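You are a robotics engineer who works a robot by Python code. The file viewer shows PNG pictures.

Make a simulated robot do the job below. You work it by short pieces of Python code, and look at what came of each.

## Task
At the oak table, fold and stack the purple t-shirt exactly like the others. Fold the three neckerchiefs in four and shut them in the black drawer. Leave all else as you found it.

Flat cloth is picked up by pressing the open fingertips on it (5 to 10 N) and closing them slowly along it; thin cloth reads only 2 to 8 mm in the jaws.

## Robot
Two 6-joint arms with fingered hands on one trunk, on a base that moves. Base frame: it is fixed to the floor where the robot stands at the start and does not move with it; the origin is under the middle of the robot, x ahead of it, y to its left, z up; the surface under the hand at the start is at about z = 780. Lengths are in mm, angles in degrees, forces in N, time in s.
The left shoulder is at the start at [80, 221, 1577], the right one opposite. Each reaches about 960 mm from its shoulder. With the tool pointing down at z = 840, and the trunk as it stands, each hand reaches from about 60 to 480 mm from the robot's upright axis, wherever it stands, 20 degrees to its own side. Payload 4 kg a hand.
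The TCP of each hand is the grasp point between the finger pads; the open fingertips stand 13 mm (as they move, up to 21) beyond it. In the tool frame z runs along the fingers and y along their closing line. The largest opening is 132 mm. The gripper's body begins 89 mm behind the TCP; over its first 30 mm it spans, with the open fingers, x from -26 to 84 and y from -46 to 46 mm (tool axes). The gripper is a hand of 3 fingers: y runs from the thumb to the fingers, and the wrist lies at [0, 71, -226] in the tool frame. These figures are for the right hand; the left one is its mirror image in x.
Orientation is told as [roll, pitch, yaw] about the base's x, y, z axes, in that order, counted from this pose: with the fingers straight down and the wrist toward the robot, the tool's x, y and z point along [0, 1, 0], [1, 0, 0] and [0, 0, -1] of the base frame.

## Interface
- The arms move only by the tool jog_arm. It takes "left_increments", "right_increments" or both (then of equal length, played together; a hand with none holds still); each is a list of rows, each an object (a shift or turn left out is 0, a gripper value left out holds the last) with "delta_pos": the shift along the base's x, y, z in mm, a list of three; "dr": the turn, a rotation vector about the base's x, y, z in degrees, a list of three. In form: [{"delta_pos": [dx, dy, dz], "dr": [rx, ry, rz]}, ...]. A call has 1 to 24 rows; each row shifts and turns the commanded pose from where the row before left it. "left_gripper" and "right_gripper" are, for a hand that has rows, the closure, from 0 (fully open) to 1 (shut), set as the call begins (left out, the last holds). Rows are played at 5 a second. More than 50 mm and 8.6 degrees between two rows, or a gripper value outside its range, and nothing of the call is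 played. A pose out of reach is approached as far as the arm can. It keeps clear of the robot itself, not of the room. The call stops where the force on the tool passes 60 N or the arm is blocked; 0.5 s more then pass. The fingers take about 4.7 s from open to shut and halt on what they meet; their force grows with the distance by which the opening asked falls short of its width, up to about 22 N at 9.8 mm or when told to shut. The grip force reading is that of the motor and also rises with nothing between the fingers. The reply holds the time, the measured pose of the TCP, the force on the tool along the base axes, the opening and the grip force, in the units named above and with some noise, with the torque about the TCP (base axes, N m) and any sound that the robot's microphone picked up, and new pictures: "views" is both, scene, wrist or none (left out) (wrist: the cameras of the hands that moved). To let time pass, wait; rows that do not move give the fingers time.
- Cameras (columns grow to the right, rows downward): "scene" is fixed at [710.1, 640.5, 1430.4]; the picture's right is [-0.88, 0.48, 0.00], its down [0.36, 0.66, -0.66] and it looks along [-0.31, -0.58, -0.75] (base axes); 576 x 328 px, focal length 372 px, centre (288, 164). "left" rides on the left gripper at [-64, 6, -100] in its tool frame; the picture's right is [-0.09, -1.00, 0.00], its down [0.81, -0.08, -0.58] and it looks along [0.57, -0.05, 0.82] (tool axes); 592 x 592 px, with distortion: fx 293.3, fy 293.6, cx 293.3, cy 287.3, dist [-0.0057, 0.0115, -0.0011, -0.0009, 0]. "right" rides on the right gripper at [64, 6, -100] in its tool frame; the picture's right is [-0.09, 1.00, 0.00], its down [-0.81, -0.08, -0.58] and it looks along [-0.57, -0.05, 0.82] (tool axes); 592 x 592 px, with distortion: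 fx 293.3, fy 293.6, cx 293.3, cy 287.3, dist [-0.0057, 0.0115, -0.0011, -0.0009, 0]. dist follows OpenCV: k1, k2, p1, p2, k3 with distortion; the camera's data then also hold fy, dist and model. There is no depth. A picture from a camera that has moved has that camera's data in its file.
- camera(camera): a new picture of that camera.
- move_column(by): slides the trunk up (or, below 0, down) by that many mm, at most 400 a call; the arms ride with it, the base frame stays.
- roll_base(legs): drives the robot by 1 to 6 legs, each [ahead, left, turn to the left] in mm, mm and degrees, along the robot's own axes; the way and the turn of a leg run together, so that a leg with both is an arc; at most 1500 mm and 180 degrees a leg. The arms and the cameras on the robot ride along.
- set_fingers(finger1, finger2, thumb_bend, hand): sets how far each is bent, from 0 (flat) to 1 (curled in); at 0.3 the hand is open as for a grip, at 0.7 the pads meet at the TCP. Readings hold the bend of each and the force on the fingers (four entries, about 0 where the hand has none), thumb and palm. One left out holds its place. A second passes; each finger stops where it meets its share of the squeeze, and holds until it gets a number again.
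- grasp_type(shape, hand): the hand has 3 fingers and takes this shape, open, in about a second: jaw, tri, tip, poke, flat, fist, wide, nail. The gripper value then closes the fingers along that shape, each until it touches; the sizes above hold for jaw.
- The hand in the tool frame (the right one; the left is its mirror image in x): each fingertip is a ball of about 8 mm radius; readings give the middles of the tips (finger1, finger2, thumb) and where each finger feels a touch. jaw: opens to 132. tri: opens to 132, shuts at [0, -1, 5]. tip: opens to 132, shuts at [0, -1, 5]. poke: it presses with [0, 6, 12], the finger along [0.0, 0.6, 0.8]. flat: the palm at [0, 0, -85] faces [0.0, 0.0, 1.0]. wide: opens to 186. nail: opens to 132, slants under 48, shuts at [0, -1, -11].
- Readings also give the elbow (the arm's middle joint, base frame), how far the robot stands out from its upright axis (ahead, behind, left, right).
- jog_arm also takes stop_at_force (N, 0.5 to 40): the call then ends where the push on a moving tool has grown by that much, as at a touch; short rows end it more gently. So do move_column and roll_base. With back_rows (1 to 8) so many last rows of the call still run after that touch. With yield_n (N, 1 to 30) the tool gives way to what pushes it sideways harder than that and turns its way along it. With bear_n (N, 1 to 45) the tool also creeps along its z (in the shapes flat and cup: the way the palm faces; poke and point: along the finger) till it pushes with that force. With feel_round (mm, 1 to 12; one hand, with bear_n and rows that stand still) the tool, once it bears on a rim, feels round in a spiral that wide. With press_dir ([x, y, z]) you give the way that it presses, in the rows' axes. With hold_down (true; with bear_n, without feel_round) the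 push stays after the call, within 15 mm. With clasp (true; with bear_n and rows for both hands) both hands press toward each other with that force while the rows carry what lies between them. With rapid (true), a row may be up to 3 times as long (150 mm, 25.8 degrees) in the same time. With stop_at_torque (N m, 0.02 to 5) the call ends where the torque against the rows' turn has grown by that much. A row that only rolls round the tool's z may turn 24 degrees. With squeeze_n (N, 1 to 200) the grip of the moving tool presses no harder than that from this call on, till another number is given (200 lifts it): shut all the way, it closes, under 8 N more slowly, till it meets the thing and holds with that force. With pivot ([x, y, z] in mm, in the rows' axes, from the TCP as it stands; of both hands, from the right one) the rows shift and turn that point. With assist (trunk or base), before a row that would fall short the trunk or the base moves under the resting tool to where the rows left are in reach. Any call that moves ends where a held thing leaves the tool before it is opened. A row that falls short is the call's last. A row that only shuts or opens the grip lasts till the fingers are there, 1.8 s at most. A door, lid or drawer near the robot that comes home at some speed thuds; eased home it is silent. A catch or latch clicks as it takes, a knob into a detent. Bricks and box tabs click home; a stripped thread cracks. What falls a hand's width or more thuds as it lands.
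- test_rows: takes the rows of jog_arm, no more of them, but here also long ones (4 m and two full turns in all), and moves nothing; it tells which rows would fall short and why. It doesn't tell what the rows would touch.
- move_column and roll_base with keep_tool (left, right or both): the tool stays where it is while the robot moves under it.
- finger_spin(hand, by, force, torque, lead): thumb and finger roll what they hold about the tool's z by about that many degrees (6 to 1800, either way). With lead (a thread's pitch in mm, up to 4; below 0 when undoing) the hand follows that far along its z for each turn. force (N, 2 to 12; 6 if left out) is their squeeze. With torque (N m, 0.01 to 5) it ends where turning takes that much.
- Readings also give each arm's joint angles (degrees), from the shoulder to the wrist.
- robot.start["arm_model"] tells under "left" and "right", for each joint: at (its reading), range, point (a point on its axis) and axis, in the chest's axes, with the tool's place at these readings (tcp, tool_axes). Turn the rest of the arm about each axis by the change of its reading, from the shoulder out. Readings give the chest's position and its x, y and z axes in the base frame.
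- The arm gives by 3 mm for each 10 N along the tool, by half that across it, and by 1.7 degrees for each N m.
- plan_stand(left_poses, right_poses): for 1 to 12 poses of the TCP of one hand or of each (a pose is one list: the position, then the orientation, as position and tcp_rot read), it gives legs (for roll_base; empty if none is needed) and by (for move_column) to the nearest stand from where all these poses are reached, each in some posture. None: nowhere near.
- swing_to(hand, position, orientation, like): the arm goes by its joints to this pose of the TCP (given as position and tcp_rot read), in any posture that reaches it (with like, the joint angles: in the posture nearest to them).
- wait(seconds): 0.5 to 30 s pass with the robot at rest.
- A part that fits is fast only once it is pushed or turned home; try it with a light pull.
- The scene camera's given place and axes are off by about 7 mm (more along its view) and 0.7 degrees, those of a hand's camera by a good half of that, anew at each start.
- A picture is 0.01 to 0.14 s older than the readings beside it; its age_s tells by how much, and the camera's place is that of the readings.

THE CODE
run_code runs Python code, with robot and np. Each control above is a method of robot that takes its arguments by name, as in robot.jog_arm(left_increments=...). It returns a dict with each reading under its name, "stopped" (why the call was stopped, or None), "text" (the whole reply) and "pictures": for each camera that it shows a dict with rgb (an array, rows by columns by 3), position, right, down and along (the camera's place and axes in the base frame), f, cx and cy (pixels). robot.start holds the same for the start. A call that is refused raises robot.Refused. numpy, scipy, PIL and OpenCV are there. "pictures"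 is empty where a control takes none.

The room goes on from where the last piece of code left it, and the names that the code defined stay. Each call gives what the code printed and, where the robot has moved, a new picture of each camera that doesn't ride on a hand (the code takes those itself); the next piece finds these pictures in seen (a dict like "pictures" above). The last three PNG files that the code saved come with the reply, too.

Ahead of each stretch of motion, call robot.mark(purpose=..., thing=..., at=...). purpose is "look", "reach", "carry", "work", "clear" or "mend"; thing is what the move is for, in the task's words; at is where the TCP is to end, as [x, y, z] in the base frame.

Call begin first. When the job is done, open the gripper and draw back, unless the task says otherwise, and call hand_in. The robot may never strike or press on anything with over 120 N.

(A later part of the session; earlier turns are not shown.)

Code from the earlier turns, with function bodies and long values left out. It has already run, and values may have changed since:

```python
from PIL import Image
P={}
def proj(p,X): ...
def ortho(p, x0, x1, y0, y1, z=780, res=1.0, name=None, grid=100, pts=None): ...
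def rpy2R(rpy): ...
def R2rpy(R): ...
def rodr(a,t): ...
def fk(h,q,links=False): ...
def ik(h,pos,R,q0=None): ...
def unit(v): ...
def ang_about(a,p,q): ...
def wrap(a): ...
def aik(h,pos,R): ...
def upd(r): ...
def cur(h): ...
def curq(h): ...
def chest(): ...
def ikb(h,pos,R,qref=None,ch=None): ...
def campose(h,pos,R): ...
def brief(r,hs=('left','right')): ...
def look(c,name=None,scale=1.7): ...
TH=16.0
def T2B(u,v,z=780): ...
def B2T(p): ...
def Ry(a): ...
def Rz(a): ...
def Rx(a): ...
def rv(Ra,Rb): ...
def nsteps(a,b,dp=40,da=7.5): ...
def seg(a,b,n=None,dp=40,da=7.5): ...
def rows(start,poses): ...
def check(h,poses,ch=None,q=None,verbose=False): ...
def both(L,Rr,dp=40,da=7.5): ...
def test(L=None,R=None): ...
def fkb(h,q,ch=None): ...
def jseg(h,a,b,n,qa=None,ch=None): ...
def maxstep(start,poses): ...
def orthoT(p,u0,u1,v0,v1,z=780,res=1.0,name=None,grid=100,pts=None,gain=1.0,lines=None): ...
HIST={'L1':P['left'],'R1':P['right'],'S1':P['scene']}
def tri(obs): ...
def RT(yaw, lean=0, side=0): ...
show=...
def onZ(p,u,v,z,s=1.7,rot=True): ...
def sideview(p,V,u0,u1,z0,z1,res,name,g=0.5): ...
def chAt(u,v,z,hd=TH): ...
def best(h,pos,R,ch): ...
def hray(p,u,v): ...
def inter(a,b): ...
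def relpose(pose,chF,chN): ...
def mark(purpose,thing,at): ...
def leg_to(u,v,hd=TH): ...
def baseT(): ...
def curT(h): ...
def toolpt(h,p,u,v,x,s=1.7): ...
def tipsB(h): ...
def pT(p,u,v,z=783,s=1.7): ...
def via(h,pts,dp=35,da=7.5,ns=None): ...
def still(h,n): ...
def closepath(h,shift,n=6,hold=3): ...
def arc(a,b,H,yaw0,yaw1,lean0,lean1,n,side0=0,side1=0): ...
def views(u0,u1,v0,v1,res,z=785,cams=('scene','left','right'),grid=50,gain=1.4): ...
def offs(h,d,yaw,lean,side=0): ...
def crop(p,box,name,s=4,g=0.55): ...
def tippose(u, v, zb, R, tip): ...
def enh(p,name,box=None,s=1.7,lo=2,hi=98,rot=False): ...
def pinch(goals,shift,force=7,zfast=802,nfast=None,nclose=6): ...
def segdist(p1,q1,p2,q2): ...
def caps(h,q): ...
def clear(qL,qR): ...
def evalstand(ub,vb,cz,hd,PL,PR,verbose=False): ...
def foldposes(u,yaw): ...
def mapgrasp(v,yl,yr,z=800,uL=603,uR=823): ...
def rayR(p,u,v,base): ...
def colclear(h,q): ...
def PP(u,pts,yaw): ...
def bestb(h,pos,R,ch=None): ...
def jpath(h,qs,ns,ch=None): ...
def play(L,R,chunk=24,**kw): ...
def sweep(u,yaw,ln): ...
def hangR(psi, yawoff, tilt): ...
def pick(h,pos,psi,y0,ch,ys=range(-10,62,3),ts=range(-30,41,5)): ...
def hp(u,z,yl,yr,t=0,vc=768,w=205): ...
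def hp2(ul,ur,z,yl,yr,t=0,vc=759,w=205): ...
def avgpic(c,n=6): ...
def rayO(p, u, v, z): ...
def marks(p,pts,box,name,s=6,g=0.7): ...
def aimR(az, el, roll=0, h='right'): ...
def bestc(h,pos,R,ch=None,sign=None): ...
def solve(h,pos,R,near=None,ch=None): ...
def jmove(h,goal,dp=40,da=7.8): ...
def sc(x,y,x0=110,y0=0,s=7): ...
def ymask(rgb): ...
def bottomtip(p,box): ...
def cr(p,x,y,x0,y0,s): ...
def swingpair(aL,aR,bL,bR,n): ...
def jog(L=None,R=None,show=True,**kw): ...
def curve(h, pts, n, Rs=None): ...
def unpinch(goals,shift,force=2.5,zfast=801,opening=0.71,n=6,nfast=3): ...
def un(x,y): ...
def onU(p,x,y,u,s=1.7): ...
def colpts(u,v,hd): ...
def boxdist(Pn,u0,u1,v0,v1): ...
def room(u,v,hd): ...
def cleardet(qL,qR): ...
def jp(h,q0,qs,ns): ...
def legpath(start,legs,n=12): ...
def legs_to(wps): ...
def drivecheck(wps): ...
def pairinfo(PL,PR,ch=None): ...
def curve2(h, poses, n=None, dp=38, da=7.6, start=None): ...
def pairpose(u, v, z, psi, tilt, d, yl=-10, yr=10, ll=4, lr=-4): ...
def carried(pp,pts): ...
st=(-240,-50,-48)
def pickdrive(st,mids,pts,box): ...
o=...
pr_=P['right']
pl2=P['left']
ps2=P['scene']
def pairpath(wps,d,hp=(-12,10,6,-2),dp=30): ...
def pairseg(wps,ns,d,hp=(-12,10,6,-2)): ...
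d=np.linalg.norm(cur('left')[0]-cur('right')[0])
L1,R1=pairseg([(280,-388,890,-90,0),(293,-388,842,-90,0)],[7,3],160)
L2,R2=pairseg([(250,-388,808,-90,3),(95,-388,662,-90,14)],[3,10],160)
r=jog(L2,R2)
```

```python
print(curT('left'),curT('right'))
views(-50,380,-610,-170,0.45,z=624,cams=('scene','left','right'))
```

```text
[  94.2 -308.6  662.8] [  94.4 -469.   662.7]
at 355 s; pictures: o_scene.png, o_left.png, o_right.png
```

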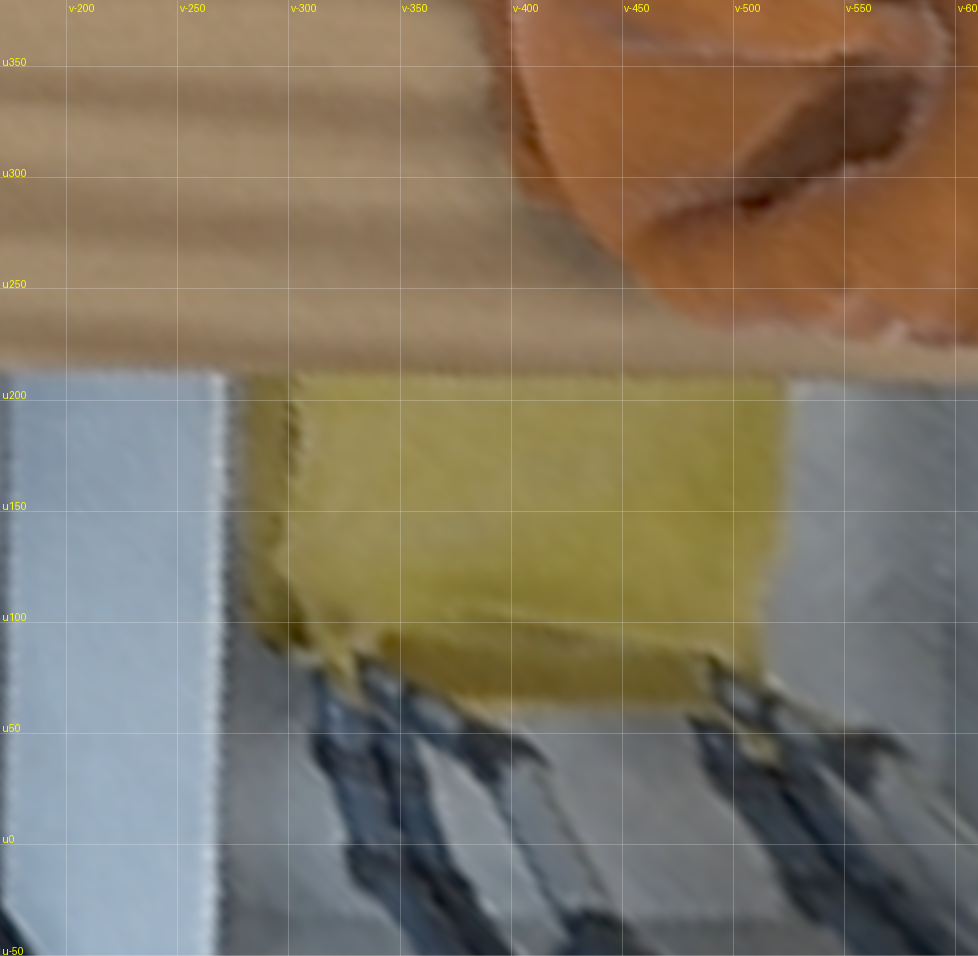

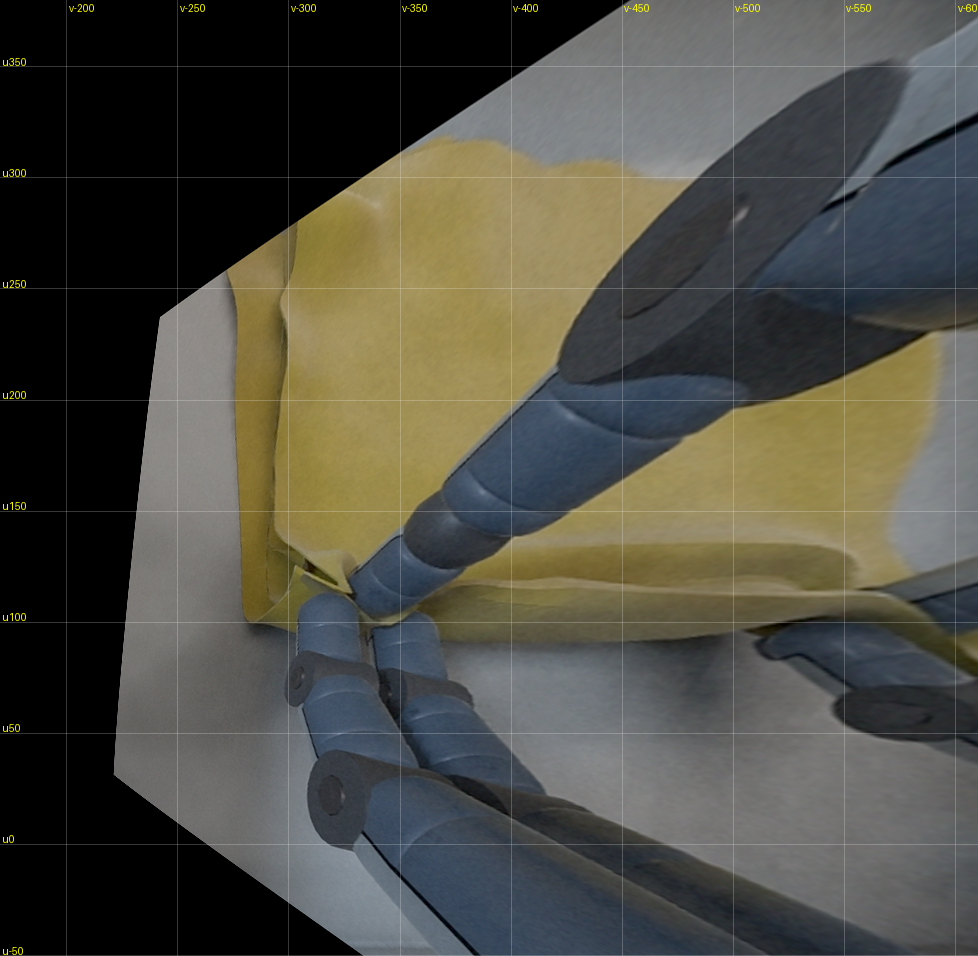

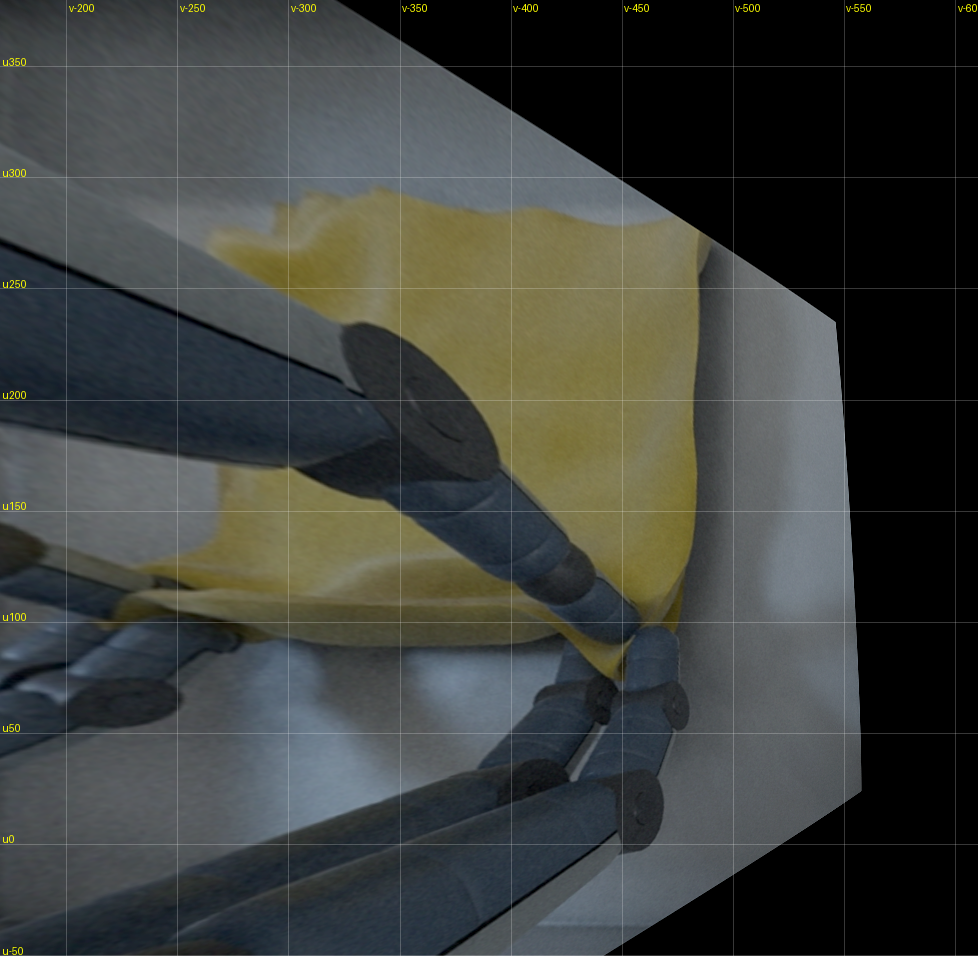

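```python
L3,R3=pairseg([(80,-388,650,-90,17)],[2],160)
r=jog(L3,R3,show=False); assert not r['stopped']
mark('clear','yellow neckerchief',T2B(120,-468,800))
L4,R4=pairseg([(66,-388,652,-90,17),(44,-388,654,-90,12)],[4,3],160)
r=jog(L4,R4,left_gripper=0.8,right_gripper=0.8,show=False); assert not r['stopped']
L5,R5=pairseg([(48,-388,700,-90,8),(130,-388,830,-90,0)],[2,5],165)
print(pairinfo(L5,R5))
r=jog(L5,R5,left_gripper=0.71,right_gripper=0.71)
views(-50,380,-610,-170,0.45,z=626,cams=('left','right'))
show(P['left'],'l.png',rot=True)
```

```text
{'clear': 58, 'at': 1, 'margin': 35, 'jump': 8, 'qL': [-28, -10, 109, -34, -76, -114], 'qR': [-18, 13, 83, 28, -67, 137], 'step': [30.7, 1.9]}
t=361.0 stopped=None base=[-214.9, -116.3, -30.7] chest_z=1411.0
 left: p=[209.8, -258.6, 829.3] rot=[5.7, 1.2, -176.1] F=[-0.1, 0.1, 0.2] w=38.5 gf=0.1 q=[-28.1, -9.7, 0.0, 109.1, -34.6, -75.9, -113.7]
 right: p=[254.5, -416.1, 829.3] rot=[-2.0, 0.9, -153.9] F=[-1.2, -0.1, -1.3] w=36.7 gf=0.0 q=[-17.4, 12.2, 0.0, 84.4, 28.4, -66.5, 136.8]
at 361 s; pictures: scene, o_left.png, o_right.png, l.png
```

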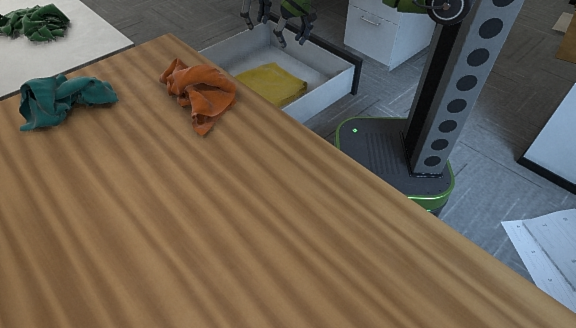

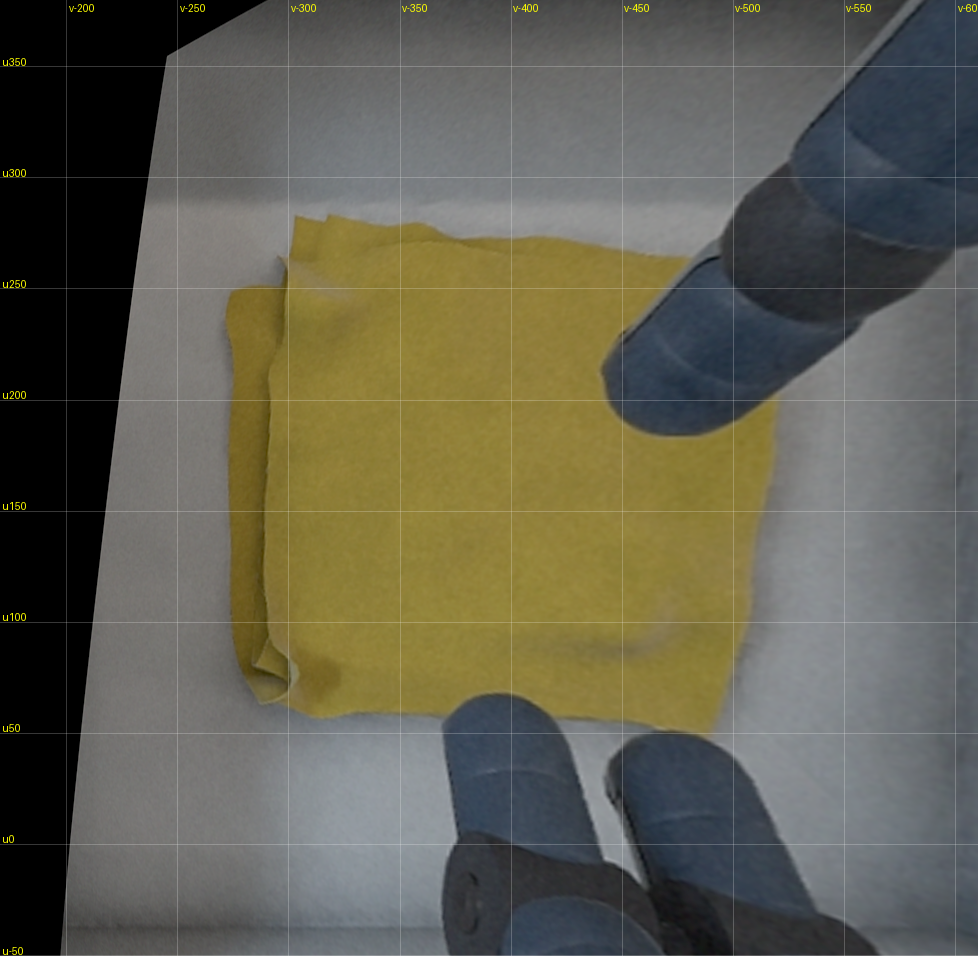

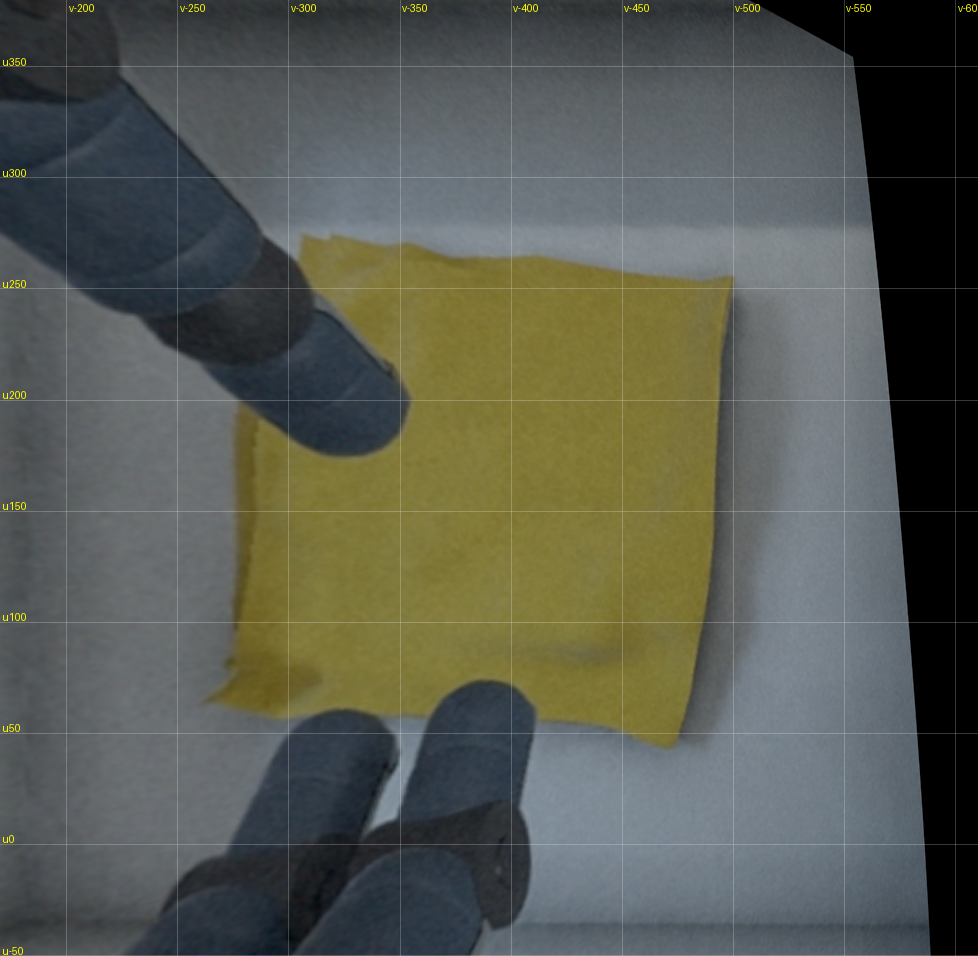

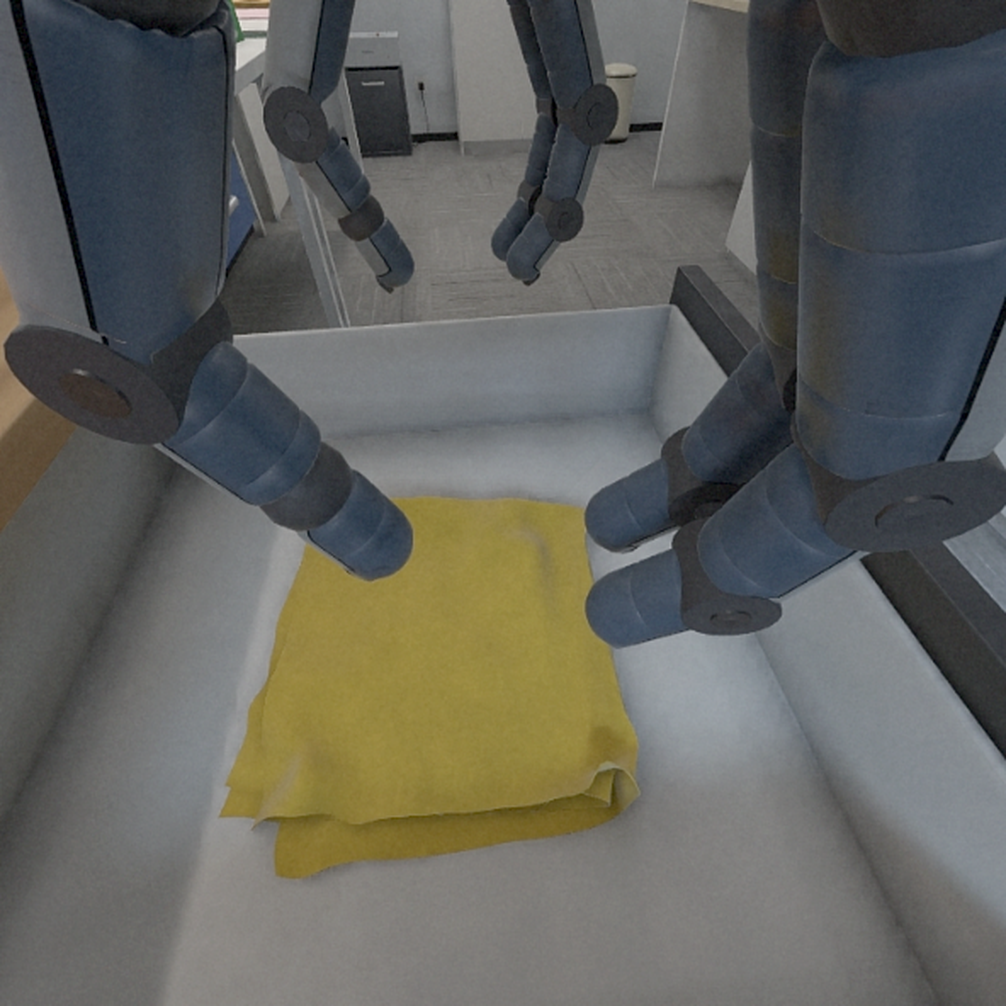

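```python
def cropR(p,box,name,s,g=0.7):
    # box in the 180-degree-turned 1.7x display; saves turned crop
    x0,y0,x1,y1=[b/1.7 for b in box]; im=(255*(p['rgb']/255.)**g).astype(np.uint8)
    I=Image.fromarray(im).rotate(180).crop((int(x0),int(y0),int(x1),int(y1))); I.resize((I.width*s,I.height*s),Image.LANCZOS).save(name)
    return int(x0),int(y0),s
def rawR(c,x,y): return 591-(c[0]+(x+.5)/c[2]-.5),591-(c[1]+(y+.5)/c[2]-.5)
cA=cropR(HIST['Lor'],(200,40,540,400),'a.png',5)
cB=cropR(HIST['Lor2'],(250,230,590,480),'b.png',5)
HIST['So']=avgpic('scene',10); crop(HIST['So'],(150,48,250,148),'c.png',10,0.75)
```

```text
at 361 s; pictures: a.png, b.png, c.png
```

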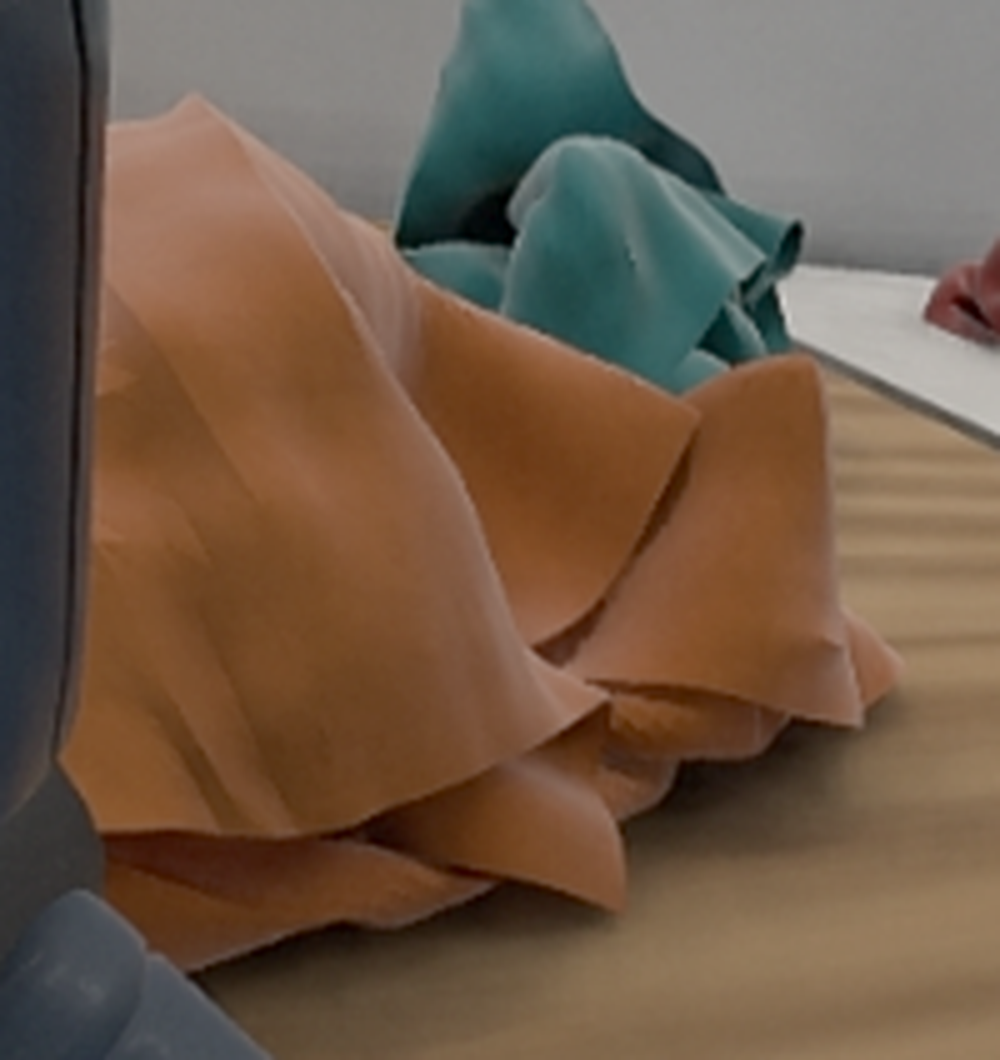

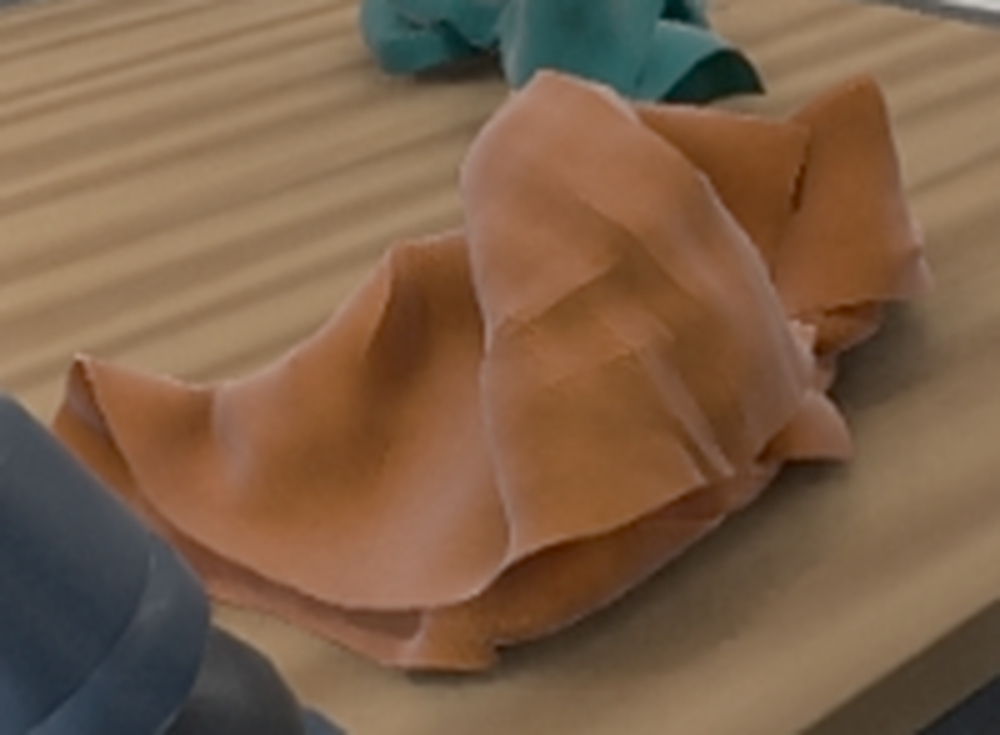

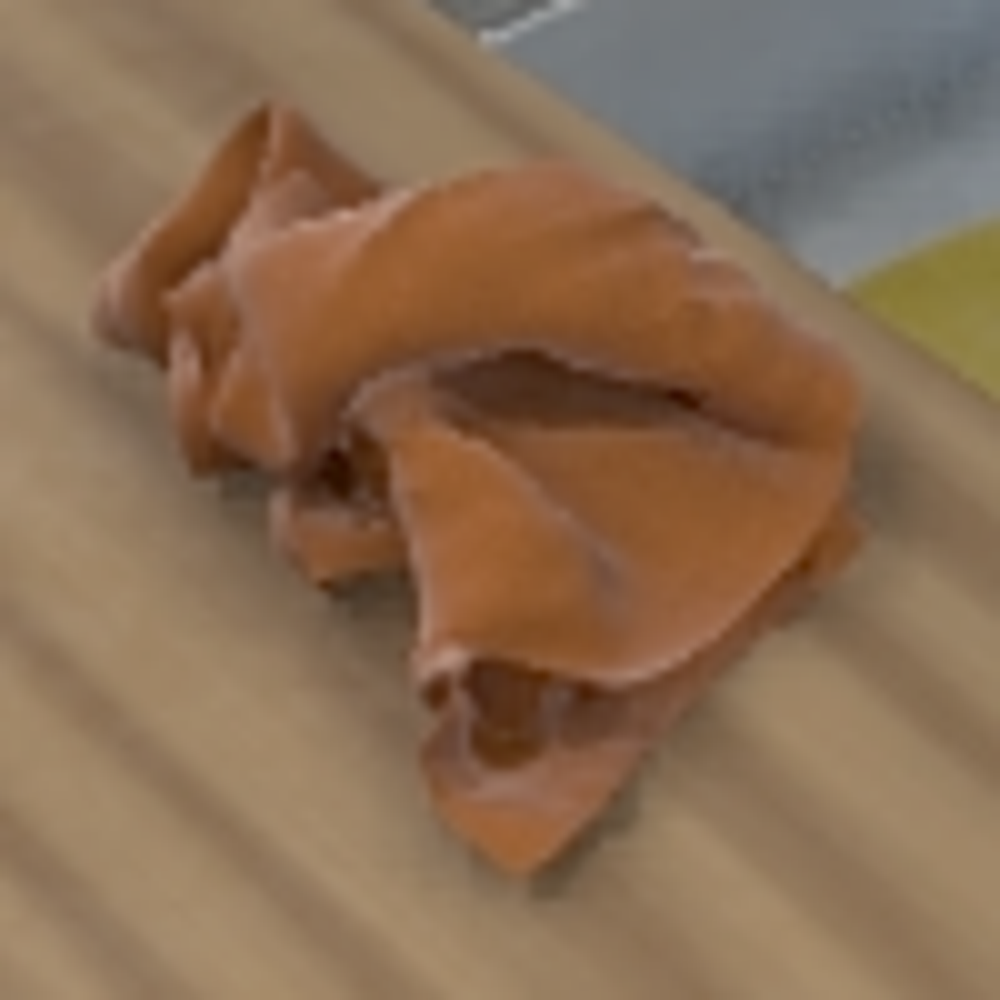

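```python
A_=HIST['Lor'];B_=HIST['Lor2'];S_=HIST['So']
def cS(x,y): return 150+(x+.5)/10-.5,48+(y+.5)/10-.5
for nm,obs in [('corner',[(A_,*rawR(cA,608,698),1),(B_,*rawR(cB,810,328),1)]),('kink',[(A_,*rawR(cA,290,835),1),(B_,*rawR(cB,735,475),1)]),('tip2',[(A_,*rawR(cA,700,410),1),(B_,*rawR(cB,808,128),1)]),('lowtip',[(A_,*rawR(cA,622,908),1),(B_,*rawR(cB,850,458),1)]),('peak',[(A_,*rawR(cA,197,95),1),(B_,*rawR(cB,545,70),1)]),('tip3',[(A_,*rawR(cA,860,725),1),(B_,*rawR(cB,922,295),1)]),('leftfold',[(B_,*rawR(cB,80,357),1),(S_,*cS(440,660),1)]),('leftlow',[(B_,*rawR(cB,495,665),1),(S_,*cS(862,530),1)])]:
    X,e=tri(obs); print(nm,np.round(B2T(X),1),e,'R2',np.round(proj(HIST['R2'],X)*1.7),'Rh',np.round(proj(HIST['Rh'],X)*1.7))
print(pT(S_,*cS(525,875),783,1))
crop(HIST['R2'],(290,190,490,330),'a.png',5,0.7)
crop(HIST['Rh'],(460,0,592,240),'b.png',4,0.6)
for k in HIST: print(k,np.round(B2T(HIST[k]['position'])),end='; ')
```

```text
corner [ 416.6 -377.1  812.8] [np.float64(0.5), np.float64(0.5)] R2 [664. 442.] Rh [918. 239.]
kink [ 373.2 -309.1  815.9] [np.float64(0.4), np.float64(0.4)] R2 [776. 381.] Rh [1102.  -42.]
tip2 [ 448.9 -410.8  847.6] [np.float64(0.3), np.float64(0.3)] R2 [630. 513.] Rh [965. 303.]
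lowtip [ 395.2 -369.3  786.2] [np.float64(0.2), np.float64(0.2)] R2 [665. 393.] Rh [854. 231.]
peak [ 458.5 -334.5  879.4] [np.float64(0.1), np.float64(0.1)] R2 [747. 534.] Rh [1186.   63.]
tip3 [ 435.9 -444.6  794.7] [np.float64(1.1), np.float64(1.1)] R2 [570. 458.] Rh [815. 377.]
leftfold [ 537.7 -234.2  824.6] [np.float64(2.2), np.float64(2.2)] R2 [816. 493.] Rh [1055. -263.]
leftlow [ 399.4 -252.5  780. ] [np.float64(2.1), np.float64(2.1)] R2 [825. 350.] Rh [1008. -351.]
[ 546.7 -201.2  783. ]
L1 [ 559.  466. 1270.]; R1 [ 365. -412. 1242.]; S1 [ 859.  420. 1430.]; L0 [509. 145. 978.]; R2 [ 104. -468. 1019.]; R0 [ 534. -164. 1041.]; L2 [ 928.  428. 1038.]; R3 [ 851. -176. 1038.]; L3 [ 545.  408. 1043.]; R4 [ 891.  400. 1042.]; L4 [ 544.  321. 1289.]; R5 [ 876.  335. 1293.]; Y_L [ 8.25e+02 -1.00e+00  1.13e+03]; Y_R [ 866. -358. 1130.]; Lor [ 182. -254.  906.]; Lor2 [ 152. -116.  984.]; Rh [ 150. -327.  743.]; Sd [ 859.  420. 1430.]; Ld [ 153. -116.  984.]; So [ 859.  420. 1430.];
at 361 s; pictures: a.png, b.png
```

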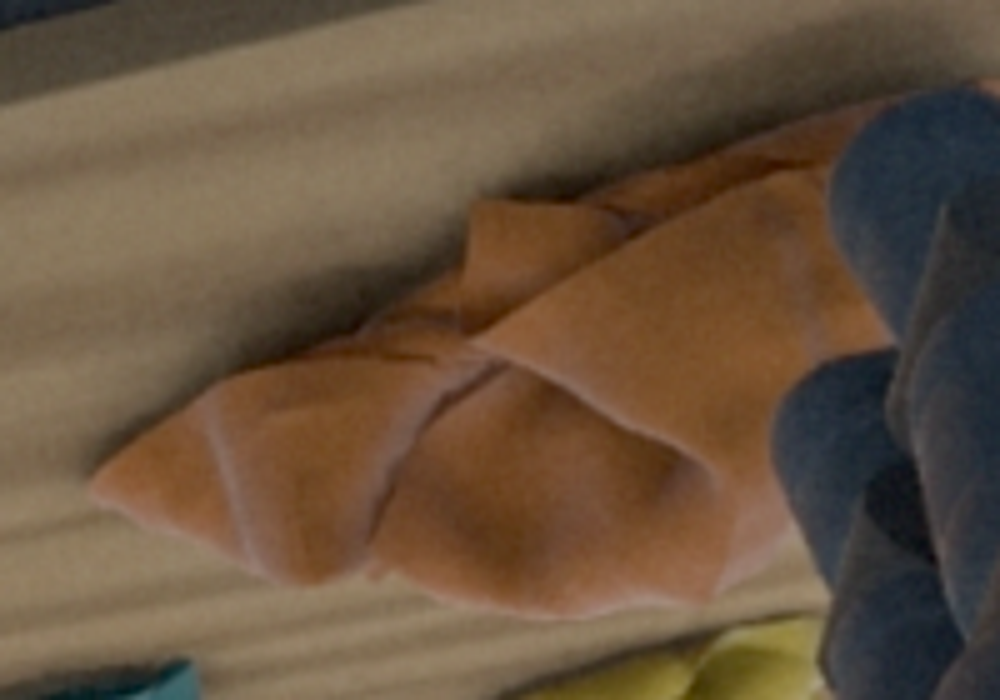

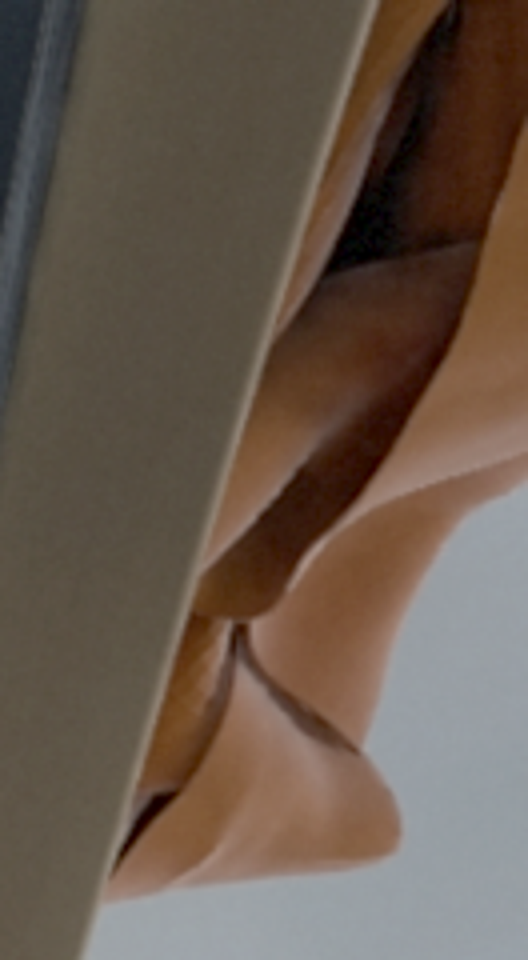

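```python
for k in ('R1','R0','R3','Y_R','Y_L'):
    print(k,[np.round(proj(HIST[k],T2B(*q))).tolist() for q in [(546,-201,783),(417,-377,813),(450,-330,830)]])
orthoT(HIST['R1'],320,600,-560,-160,z=805,res=0.4,name='a.png',gain=1.4,grid=50)
orthoT(HIST['R0'],320,600,-560,-160,z=795,res=0.4,name='b.png',gain=1.4,grid=50)
orthoT(HIST['Y_R'],320,600,-560,-160,z=800,res=0.4,name='c.png',gain=1.4,grid=50)
```

```text
R1 [[506.0, 1.0], [333.0, -72.0], [392.0, -46.0]]
R0 [[326.0, 127.0], [265.0, 346.0], [275.0, 318.0]]
R3 [[1764.0, -1288.0], [nan, nan], [nan, nan]]
Y_R [[421.0, 316.0], [603.0, 280.0], [561.0, 303.0]]
Y_L [[15.0, 192.0], [-86.0, 296.0], [-84.0, 281.0]]
at 361 s; pictures: a.png, b.png, c.png
```

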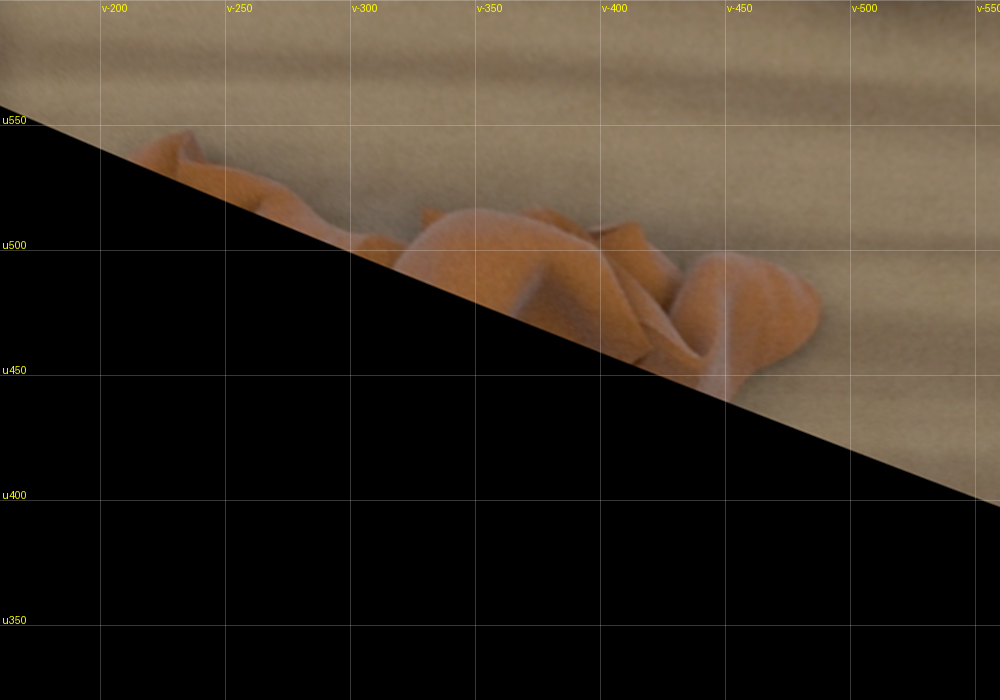

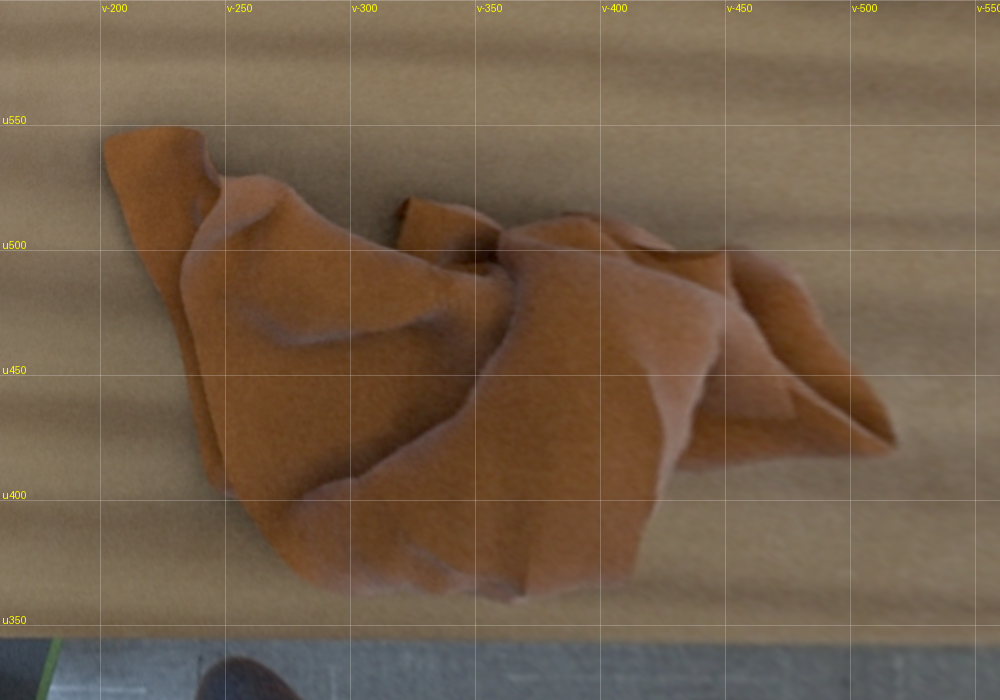

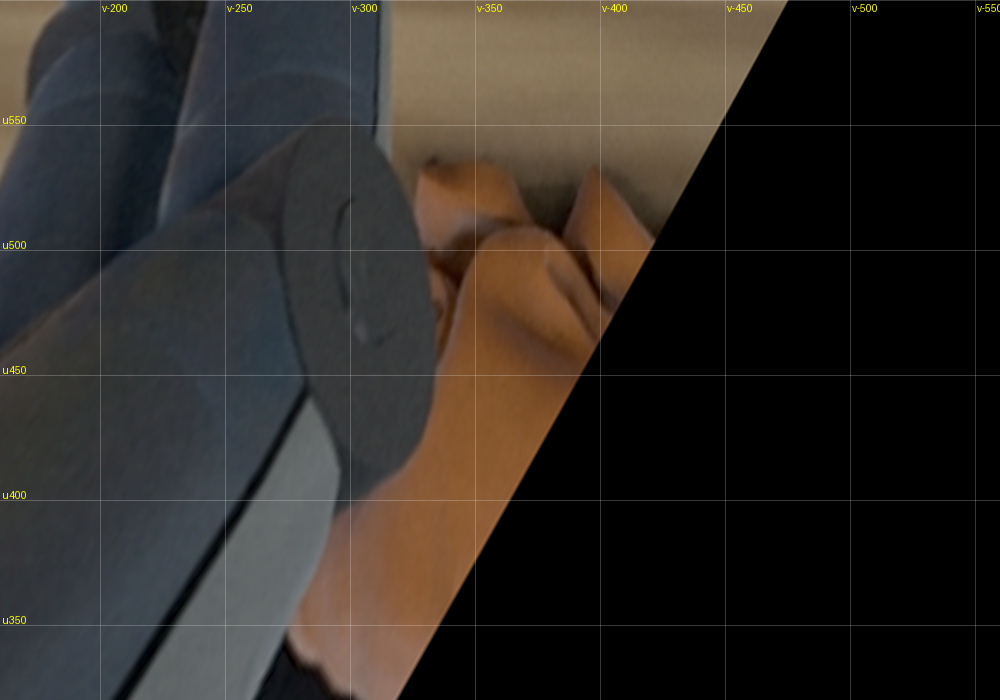

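```python
def foldposes(cu,cv,az):
    Z=Rz(az); C=np.array([cu,cv,0.])
    def P_(f,l,z,R): return (T2B(*(C+Z@np.array([f,l,0])+[0,0,z])),Z@R)
    L=[P_(125,152,1200,RT(-100,45,0)),P_(0,152,1070,RT(-100,40,0)),P_(-135,152,930,RT(-100,30,0)),P_(87,152,797,RT(-90,3,0)),P_(-80,0,795,RT(-100,3.5,0)),P_(-65,0,1015,RT(-108,13,0))]
    R=[P_(125,-152,1200,RT(-85,50,0)),P_(0,-152,1070,RT(-85,45,0)),P_(-135,-152,930,RT(-88,32,0)),P_(87,-152,797,RT(-90,3,0)),P_(80,0,795,RT(-78,-3.5,0)),P_(95,0,1015,RT(-83,3,0))]
    return L,R
res=[]
for cz in (1440,1480,1520):
  for xm in (500,540,580):
    for ym in (20,70,120):
      for a_ in (-15,-25,-35):
        L,R=foldposes(xm,ym,a_); e=evalstand(0,0,cz,0,L,R)
        if e[0]>0: res.append((e,cz,xm,ym,a_))
res.sort(key=lambda t:-min(t[0][0],t[0][1]))
for r_ in res[:12]: print(r_)
e,cz,xm,ym,a_=res[0]; L,R=foldposes(xm,ym,a_); evalstand(0,0,cz,0,L,R,verbose=True)
```

```text
((12, 17, 79), 1480, 500, 70, -15)
((11, 14, 85), 1440, 540, 70, -15)
((11, 30, 88), 1440, 540, 70, -25)
((8, 18, 99), 1440, 540, 20, -25)
((7, 11, 73), 1440, 500, 70, -15)
((11, 7, 71), 1440, 500, 120, -15)
((7, 31, 82), 1440, 540, 120, -25)
((6, 25, 90), 1480, 500, 20, -25)
((3, 16, 79), 1440, 500, 20, -25)
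((3, 23, 74), 1440, 500, 70, -25)
((9, 3, 84), 1480, 500, 20, -15)
((8, 2, 90), 1440, 540, 20, -15)
[  -9.   16.  120.  -35.  -82. -102.] [-15.   7. 133.  16. -84. 103.] 27 14 139
[ -6. -10. 128. -35. -70. -96.] [-29. -18. 135.   8. -63. 112.] 19 12 71
[ -2. -30. 123. -38. -55. -91.] [-50. -31. 125.  -6. -45. 144.] 24 22 45
[-10.  28.  44. -42. -71. -79.] [ -7.  11.  69.  39. -66.  99.] 42 49 137
[-33.  -3.  85. -41. -86. -77.] [-21.  35.  31.  46. -59.  93.] 29 29 26
[ -34.   -5.  123.  -45. -102. -101.] [-22.  25.  85.  32. -86. 124.] 13 29 17
at 361 s; pictures: none, as the robot has not moved
```

```python
for cz in (1410,1425,1440):
    print(cz,[(xm,ym,a_,evalstand(0,0,cz,0,*foldposes(xm,ym,a_))) for xm,ym,a_ in [(540,70,-25),(560,70,-25),(560,50,-22),(575,60,-22)]])
S=(130,10,-15)
for cz in (1410,1440):
    ch=chAt(S[0],S[1],cz,TH+S[2])
    for yaw in (-85,-95):
        print(cz,yaw,[(np.round(best('left',T2B(u,v,z),RT(yaw,l,0),ch)[0]).astype(int).tolist(),round(best('left',T2B(u,v,z),RT(yaw,l,0),ch)[1])) for u,v,z,l in [(529,-189,795,0),(545,-130,795,0),(529,-189,900,10)]])
print(room(*S))
```

```text
1410 [(540, 70, -25, (8, 27, 81)), (560, 70, -25, (11, 28, 89)), (560, 50, -22, (9, 17, 91)), (575, 60, -22, (12, 23, 102))]
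1425 [(540, 70, -25, (9, 29, 84)), (560, 70, -25, (12, 31, 96)), (560, 50, -22, (11, 21, 98)), (575, 60, -22, (-99, 0, 0))]
1440 [(540, 70, -25, (11, 30, 88)), (560, 70, -25, (-99, 0, 0)), (560, 50, -22, (-99, 0, 0)), (575, 60, -22, (-99, 0, 0))]
1410 -85 [([-45, 26, 59, -19, -121, -29], -6), ([-40, 18, 71, -23, -123, -37], -8), ([-49, 22, 82, -30, -135, -33], -20)]
1410 -95 [([-46, 25, 61, -24, -118, -39], -3), ([-41, 17, 72, -28, -119, -46], -4), ([-50, 21, 83, -36, -132, -45], -17)]
1440 -85 [([-45, 28, 51, -18, -115, -27], 0), ([-40, 19, 64, -21, -117, -34], -2), ([-49, 22, 78, -28, -131, -30], -16)]
1440 -95 [([-46, 26, 53, -23, -113, -37], 2), ([-41, 18, 66, -26, -114, -43], 1), ([-50, 21, 79, -34, -128, -41], -13)]
69
at 361 s; pictures: none, as the robot has not moved
```

```python
for S in [(130,10,-15),(80,0,-15),(60,0,-10)]:
  for cz in (1410,1440):
    ch=chAt(S[0],S[1],cz,TH+S[2])
    print(S,room(*S),cz,[(np.round(best('left',T2B(u,v,z),RT(yaw,l,s),ch)[0]).astype(int).tolist(),round(best('left',T2B(u,v,z),RT(yaw,l,s),ch)[1])) for u,v,z,yaw,l,s in [(539,-191,795,-114,0,0),(570,-135,795,-114,0,0),(530,-185,900,-114,10,-10)]])
print(baseT(),curq('left'),curq('right'))
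```

```text
(130, 10, -15) 69 1410 [([-47, 23, 64, -33, -110, -57], 5), ([-41, 17, 72, -35, -109, -64], 6), ([-50, 13, 95, -39, -119, -60], -4)]
(130, 10, -15) 69 1440 [([-47, 24, 56, -32, -105, -54], 10), ([-41, 18, 66, -34, -105, -61], 10), ([-50, 12, 91, -37, -115, -57], 0)]
(80, 0, -15) 59 1410 [([-42, 26, 58, -34, -106, -60], 9), ([-35, 21, 66, -36, -105, -68], 10), ([-44, 15, 92, -39, -115, -64], 0)]
(80, 0, -15) 59 1440 [([-42, 28, 50, -33, -101, -57], 14), ([-35, 22, 59, -36, -100, -64], 15), ([-44, 15, 88, -38, -111, -61], 4)]
(60, 0, -10) 51 1410 [([-44, 33, 47, -34, -101, -60], 14), ([-38, 28, 56, -37, -100, -67], 15), ([-46, 20, 86, -38, -111, -65], 4)]
(60, 0, -10) 51 1440 [([-44, 36, 36, -34, -94, -56], 21), ([-38, 29, 48, -36, -95, -63], 20), ([-46, 19, 81, -37, -108, -62], 7)]
(array([-239.,  -53.]), -30.7) [ -28.1   -9.7  109.1  -34.6  -75.9 -113.7] [-17.4  12.2  84.4  28.4 -66.5 136.8]
at 361 s; pictures: none, as the robot has not moved
```

```python
S=(70,5,-12); chF=chAt(S[0],S[1],1440,TH+S[2]); chN=chest()
gL=relpose((T2B(535,-170,925),RT(-118,18,-14)),chF,chN)
gR=relpose((T2B(520,-520,980),RT(-80,40,0)),chF,chN)
print(B2T(gL[0]),B2T(gR[0]),solve('left',*gL),solve('right',*gR))
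PL=curve2('left',[(B2T(gL[0]),gL[1])],n=14); PR=curve2('right',[(B2T(gR[0]),gR[1])],n=14)
info=pairinfo(PL,PR); print(info)
for wps in ([S],[(-90,40,-28),S]):
    legs,rm=drivecheck(wps); print(legs,min(rm))
```

```text
[  40.37529815 -462.03675726  896.44410703] [-171.27849629 -741.20982305  951.32975364] (array([ -46.41474344,   11.92181964,   93.98431392,  -42.76013666,
       -105.55063881,  -61.40096614]), np.float64(9.449361189018006)) (array([  40.3540491 ,   13.31322501,   95.91413297,   52.7685907 ,
       -117.08993586,   35.2528928 ]), np.float64(-2.0899358563058854))
{'clear': 75, 'at': 0, 'margin': -2, 'jump': 7, 'qL': [-46, 12, 94, -43, -106, -61], 'qR': [40, 13, 96, 53, -117, 35], 'step': [30.2, 4.9]}
[[244.6, 205.1, 34.7]] 47
[[62.3, 165.1, 18.7], [162.9, 21.9, 16.0]] 59
at 361 s; pictures: none, as the robot has not moved
```

```python
gR=relpose((T2B(520,-490,985),RT(-105,40,5)),chF,chN)
PR=curve2('right',[(B2T(gR[0]),gR[1])],n=13); PL=curve2('left',[(B2T(gL[0]),gL[1])],n=13)
info=pairinfo(PL,PR); print(info); assert info['margin']>3 and info['clear']>20
mark('reach','orange neckerchief',T2B(539,-191,795))
r=jog(PL,PR); assert not r['stopped']
r=upd(robot.move_column(by=30))
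legs,rm=drivecheck([(-95,25,-30),S]); print(min(rm)); 
legs,rm=drivecheck([S]); assert min(rm)>40
r=upd(robot.roll_base(legs=legs)); print(r['stopped'],baseT(),chest()[0],curT('left'),curT('right'))
HIST['Lo3']=avgpic('left',4); HIST['Ro3']=avgpic('right',4)
orthoT(HIST['Lo3'],380,640,-420,-100,z=783,res=0.33,name='a.png',gain=1.4,grid=50)
show(HIST['Lo3'],'l.png'); show(HIST['Ro3'],'r.png',rot=False)
```

```text
{'clear': 75, 'at': 0, 'margin': 9, 'jump': 7, 'qL': [-46, 12, 94, -43, -106, -61], 'qR': [41, 8, 99, 68, -106, 61], 'step': [30.6, 3.8]}
t=364.9 stopped=None base=[-214.9, -116.3, -30.7] chest_z=1411.0
 left: p=[164.3, -433.6, 897.1] rot=[22.1, -4.1, -135.5] F=[-0.1, 0.2, -0.4] w=38.5 gf=0.1 q=[-46.9, 11.7, 0.0, 94.7, -42.9, -106.1, -61.6]
 right: p=[48.9, -731.5, 956.8] rot=[37.9, 14.4, -120.8] F=[-2.2, 2.1, -2.3] w=36.7 gf=0.0 q=[41.6, 8.0, 0.0, 99.7, 68.2, -106.3, 61.0]
59
None (array([71.,  4.]), 3.4) [  69.9   21.8 1441. ] [ 528.9 -180.   926.2] [ 510.7 -499.2  986.1]
at 368 s; pictures: scene, a.png, l.png, r.png
```

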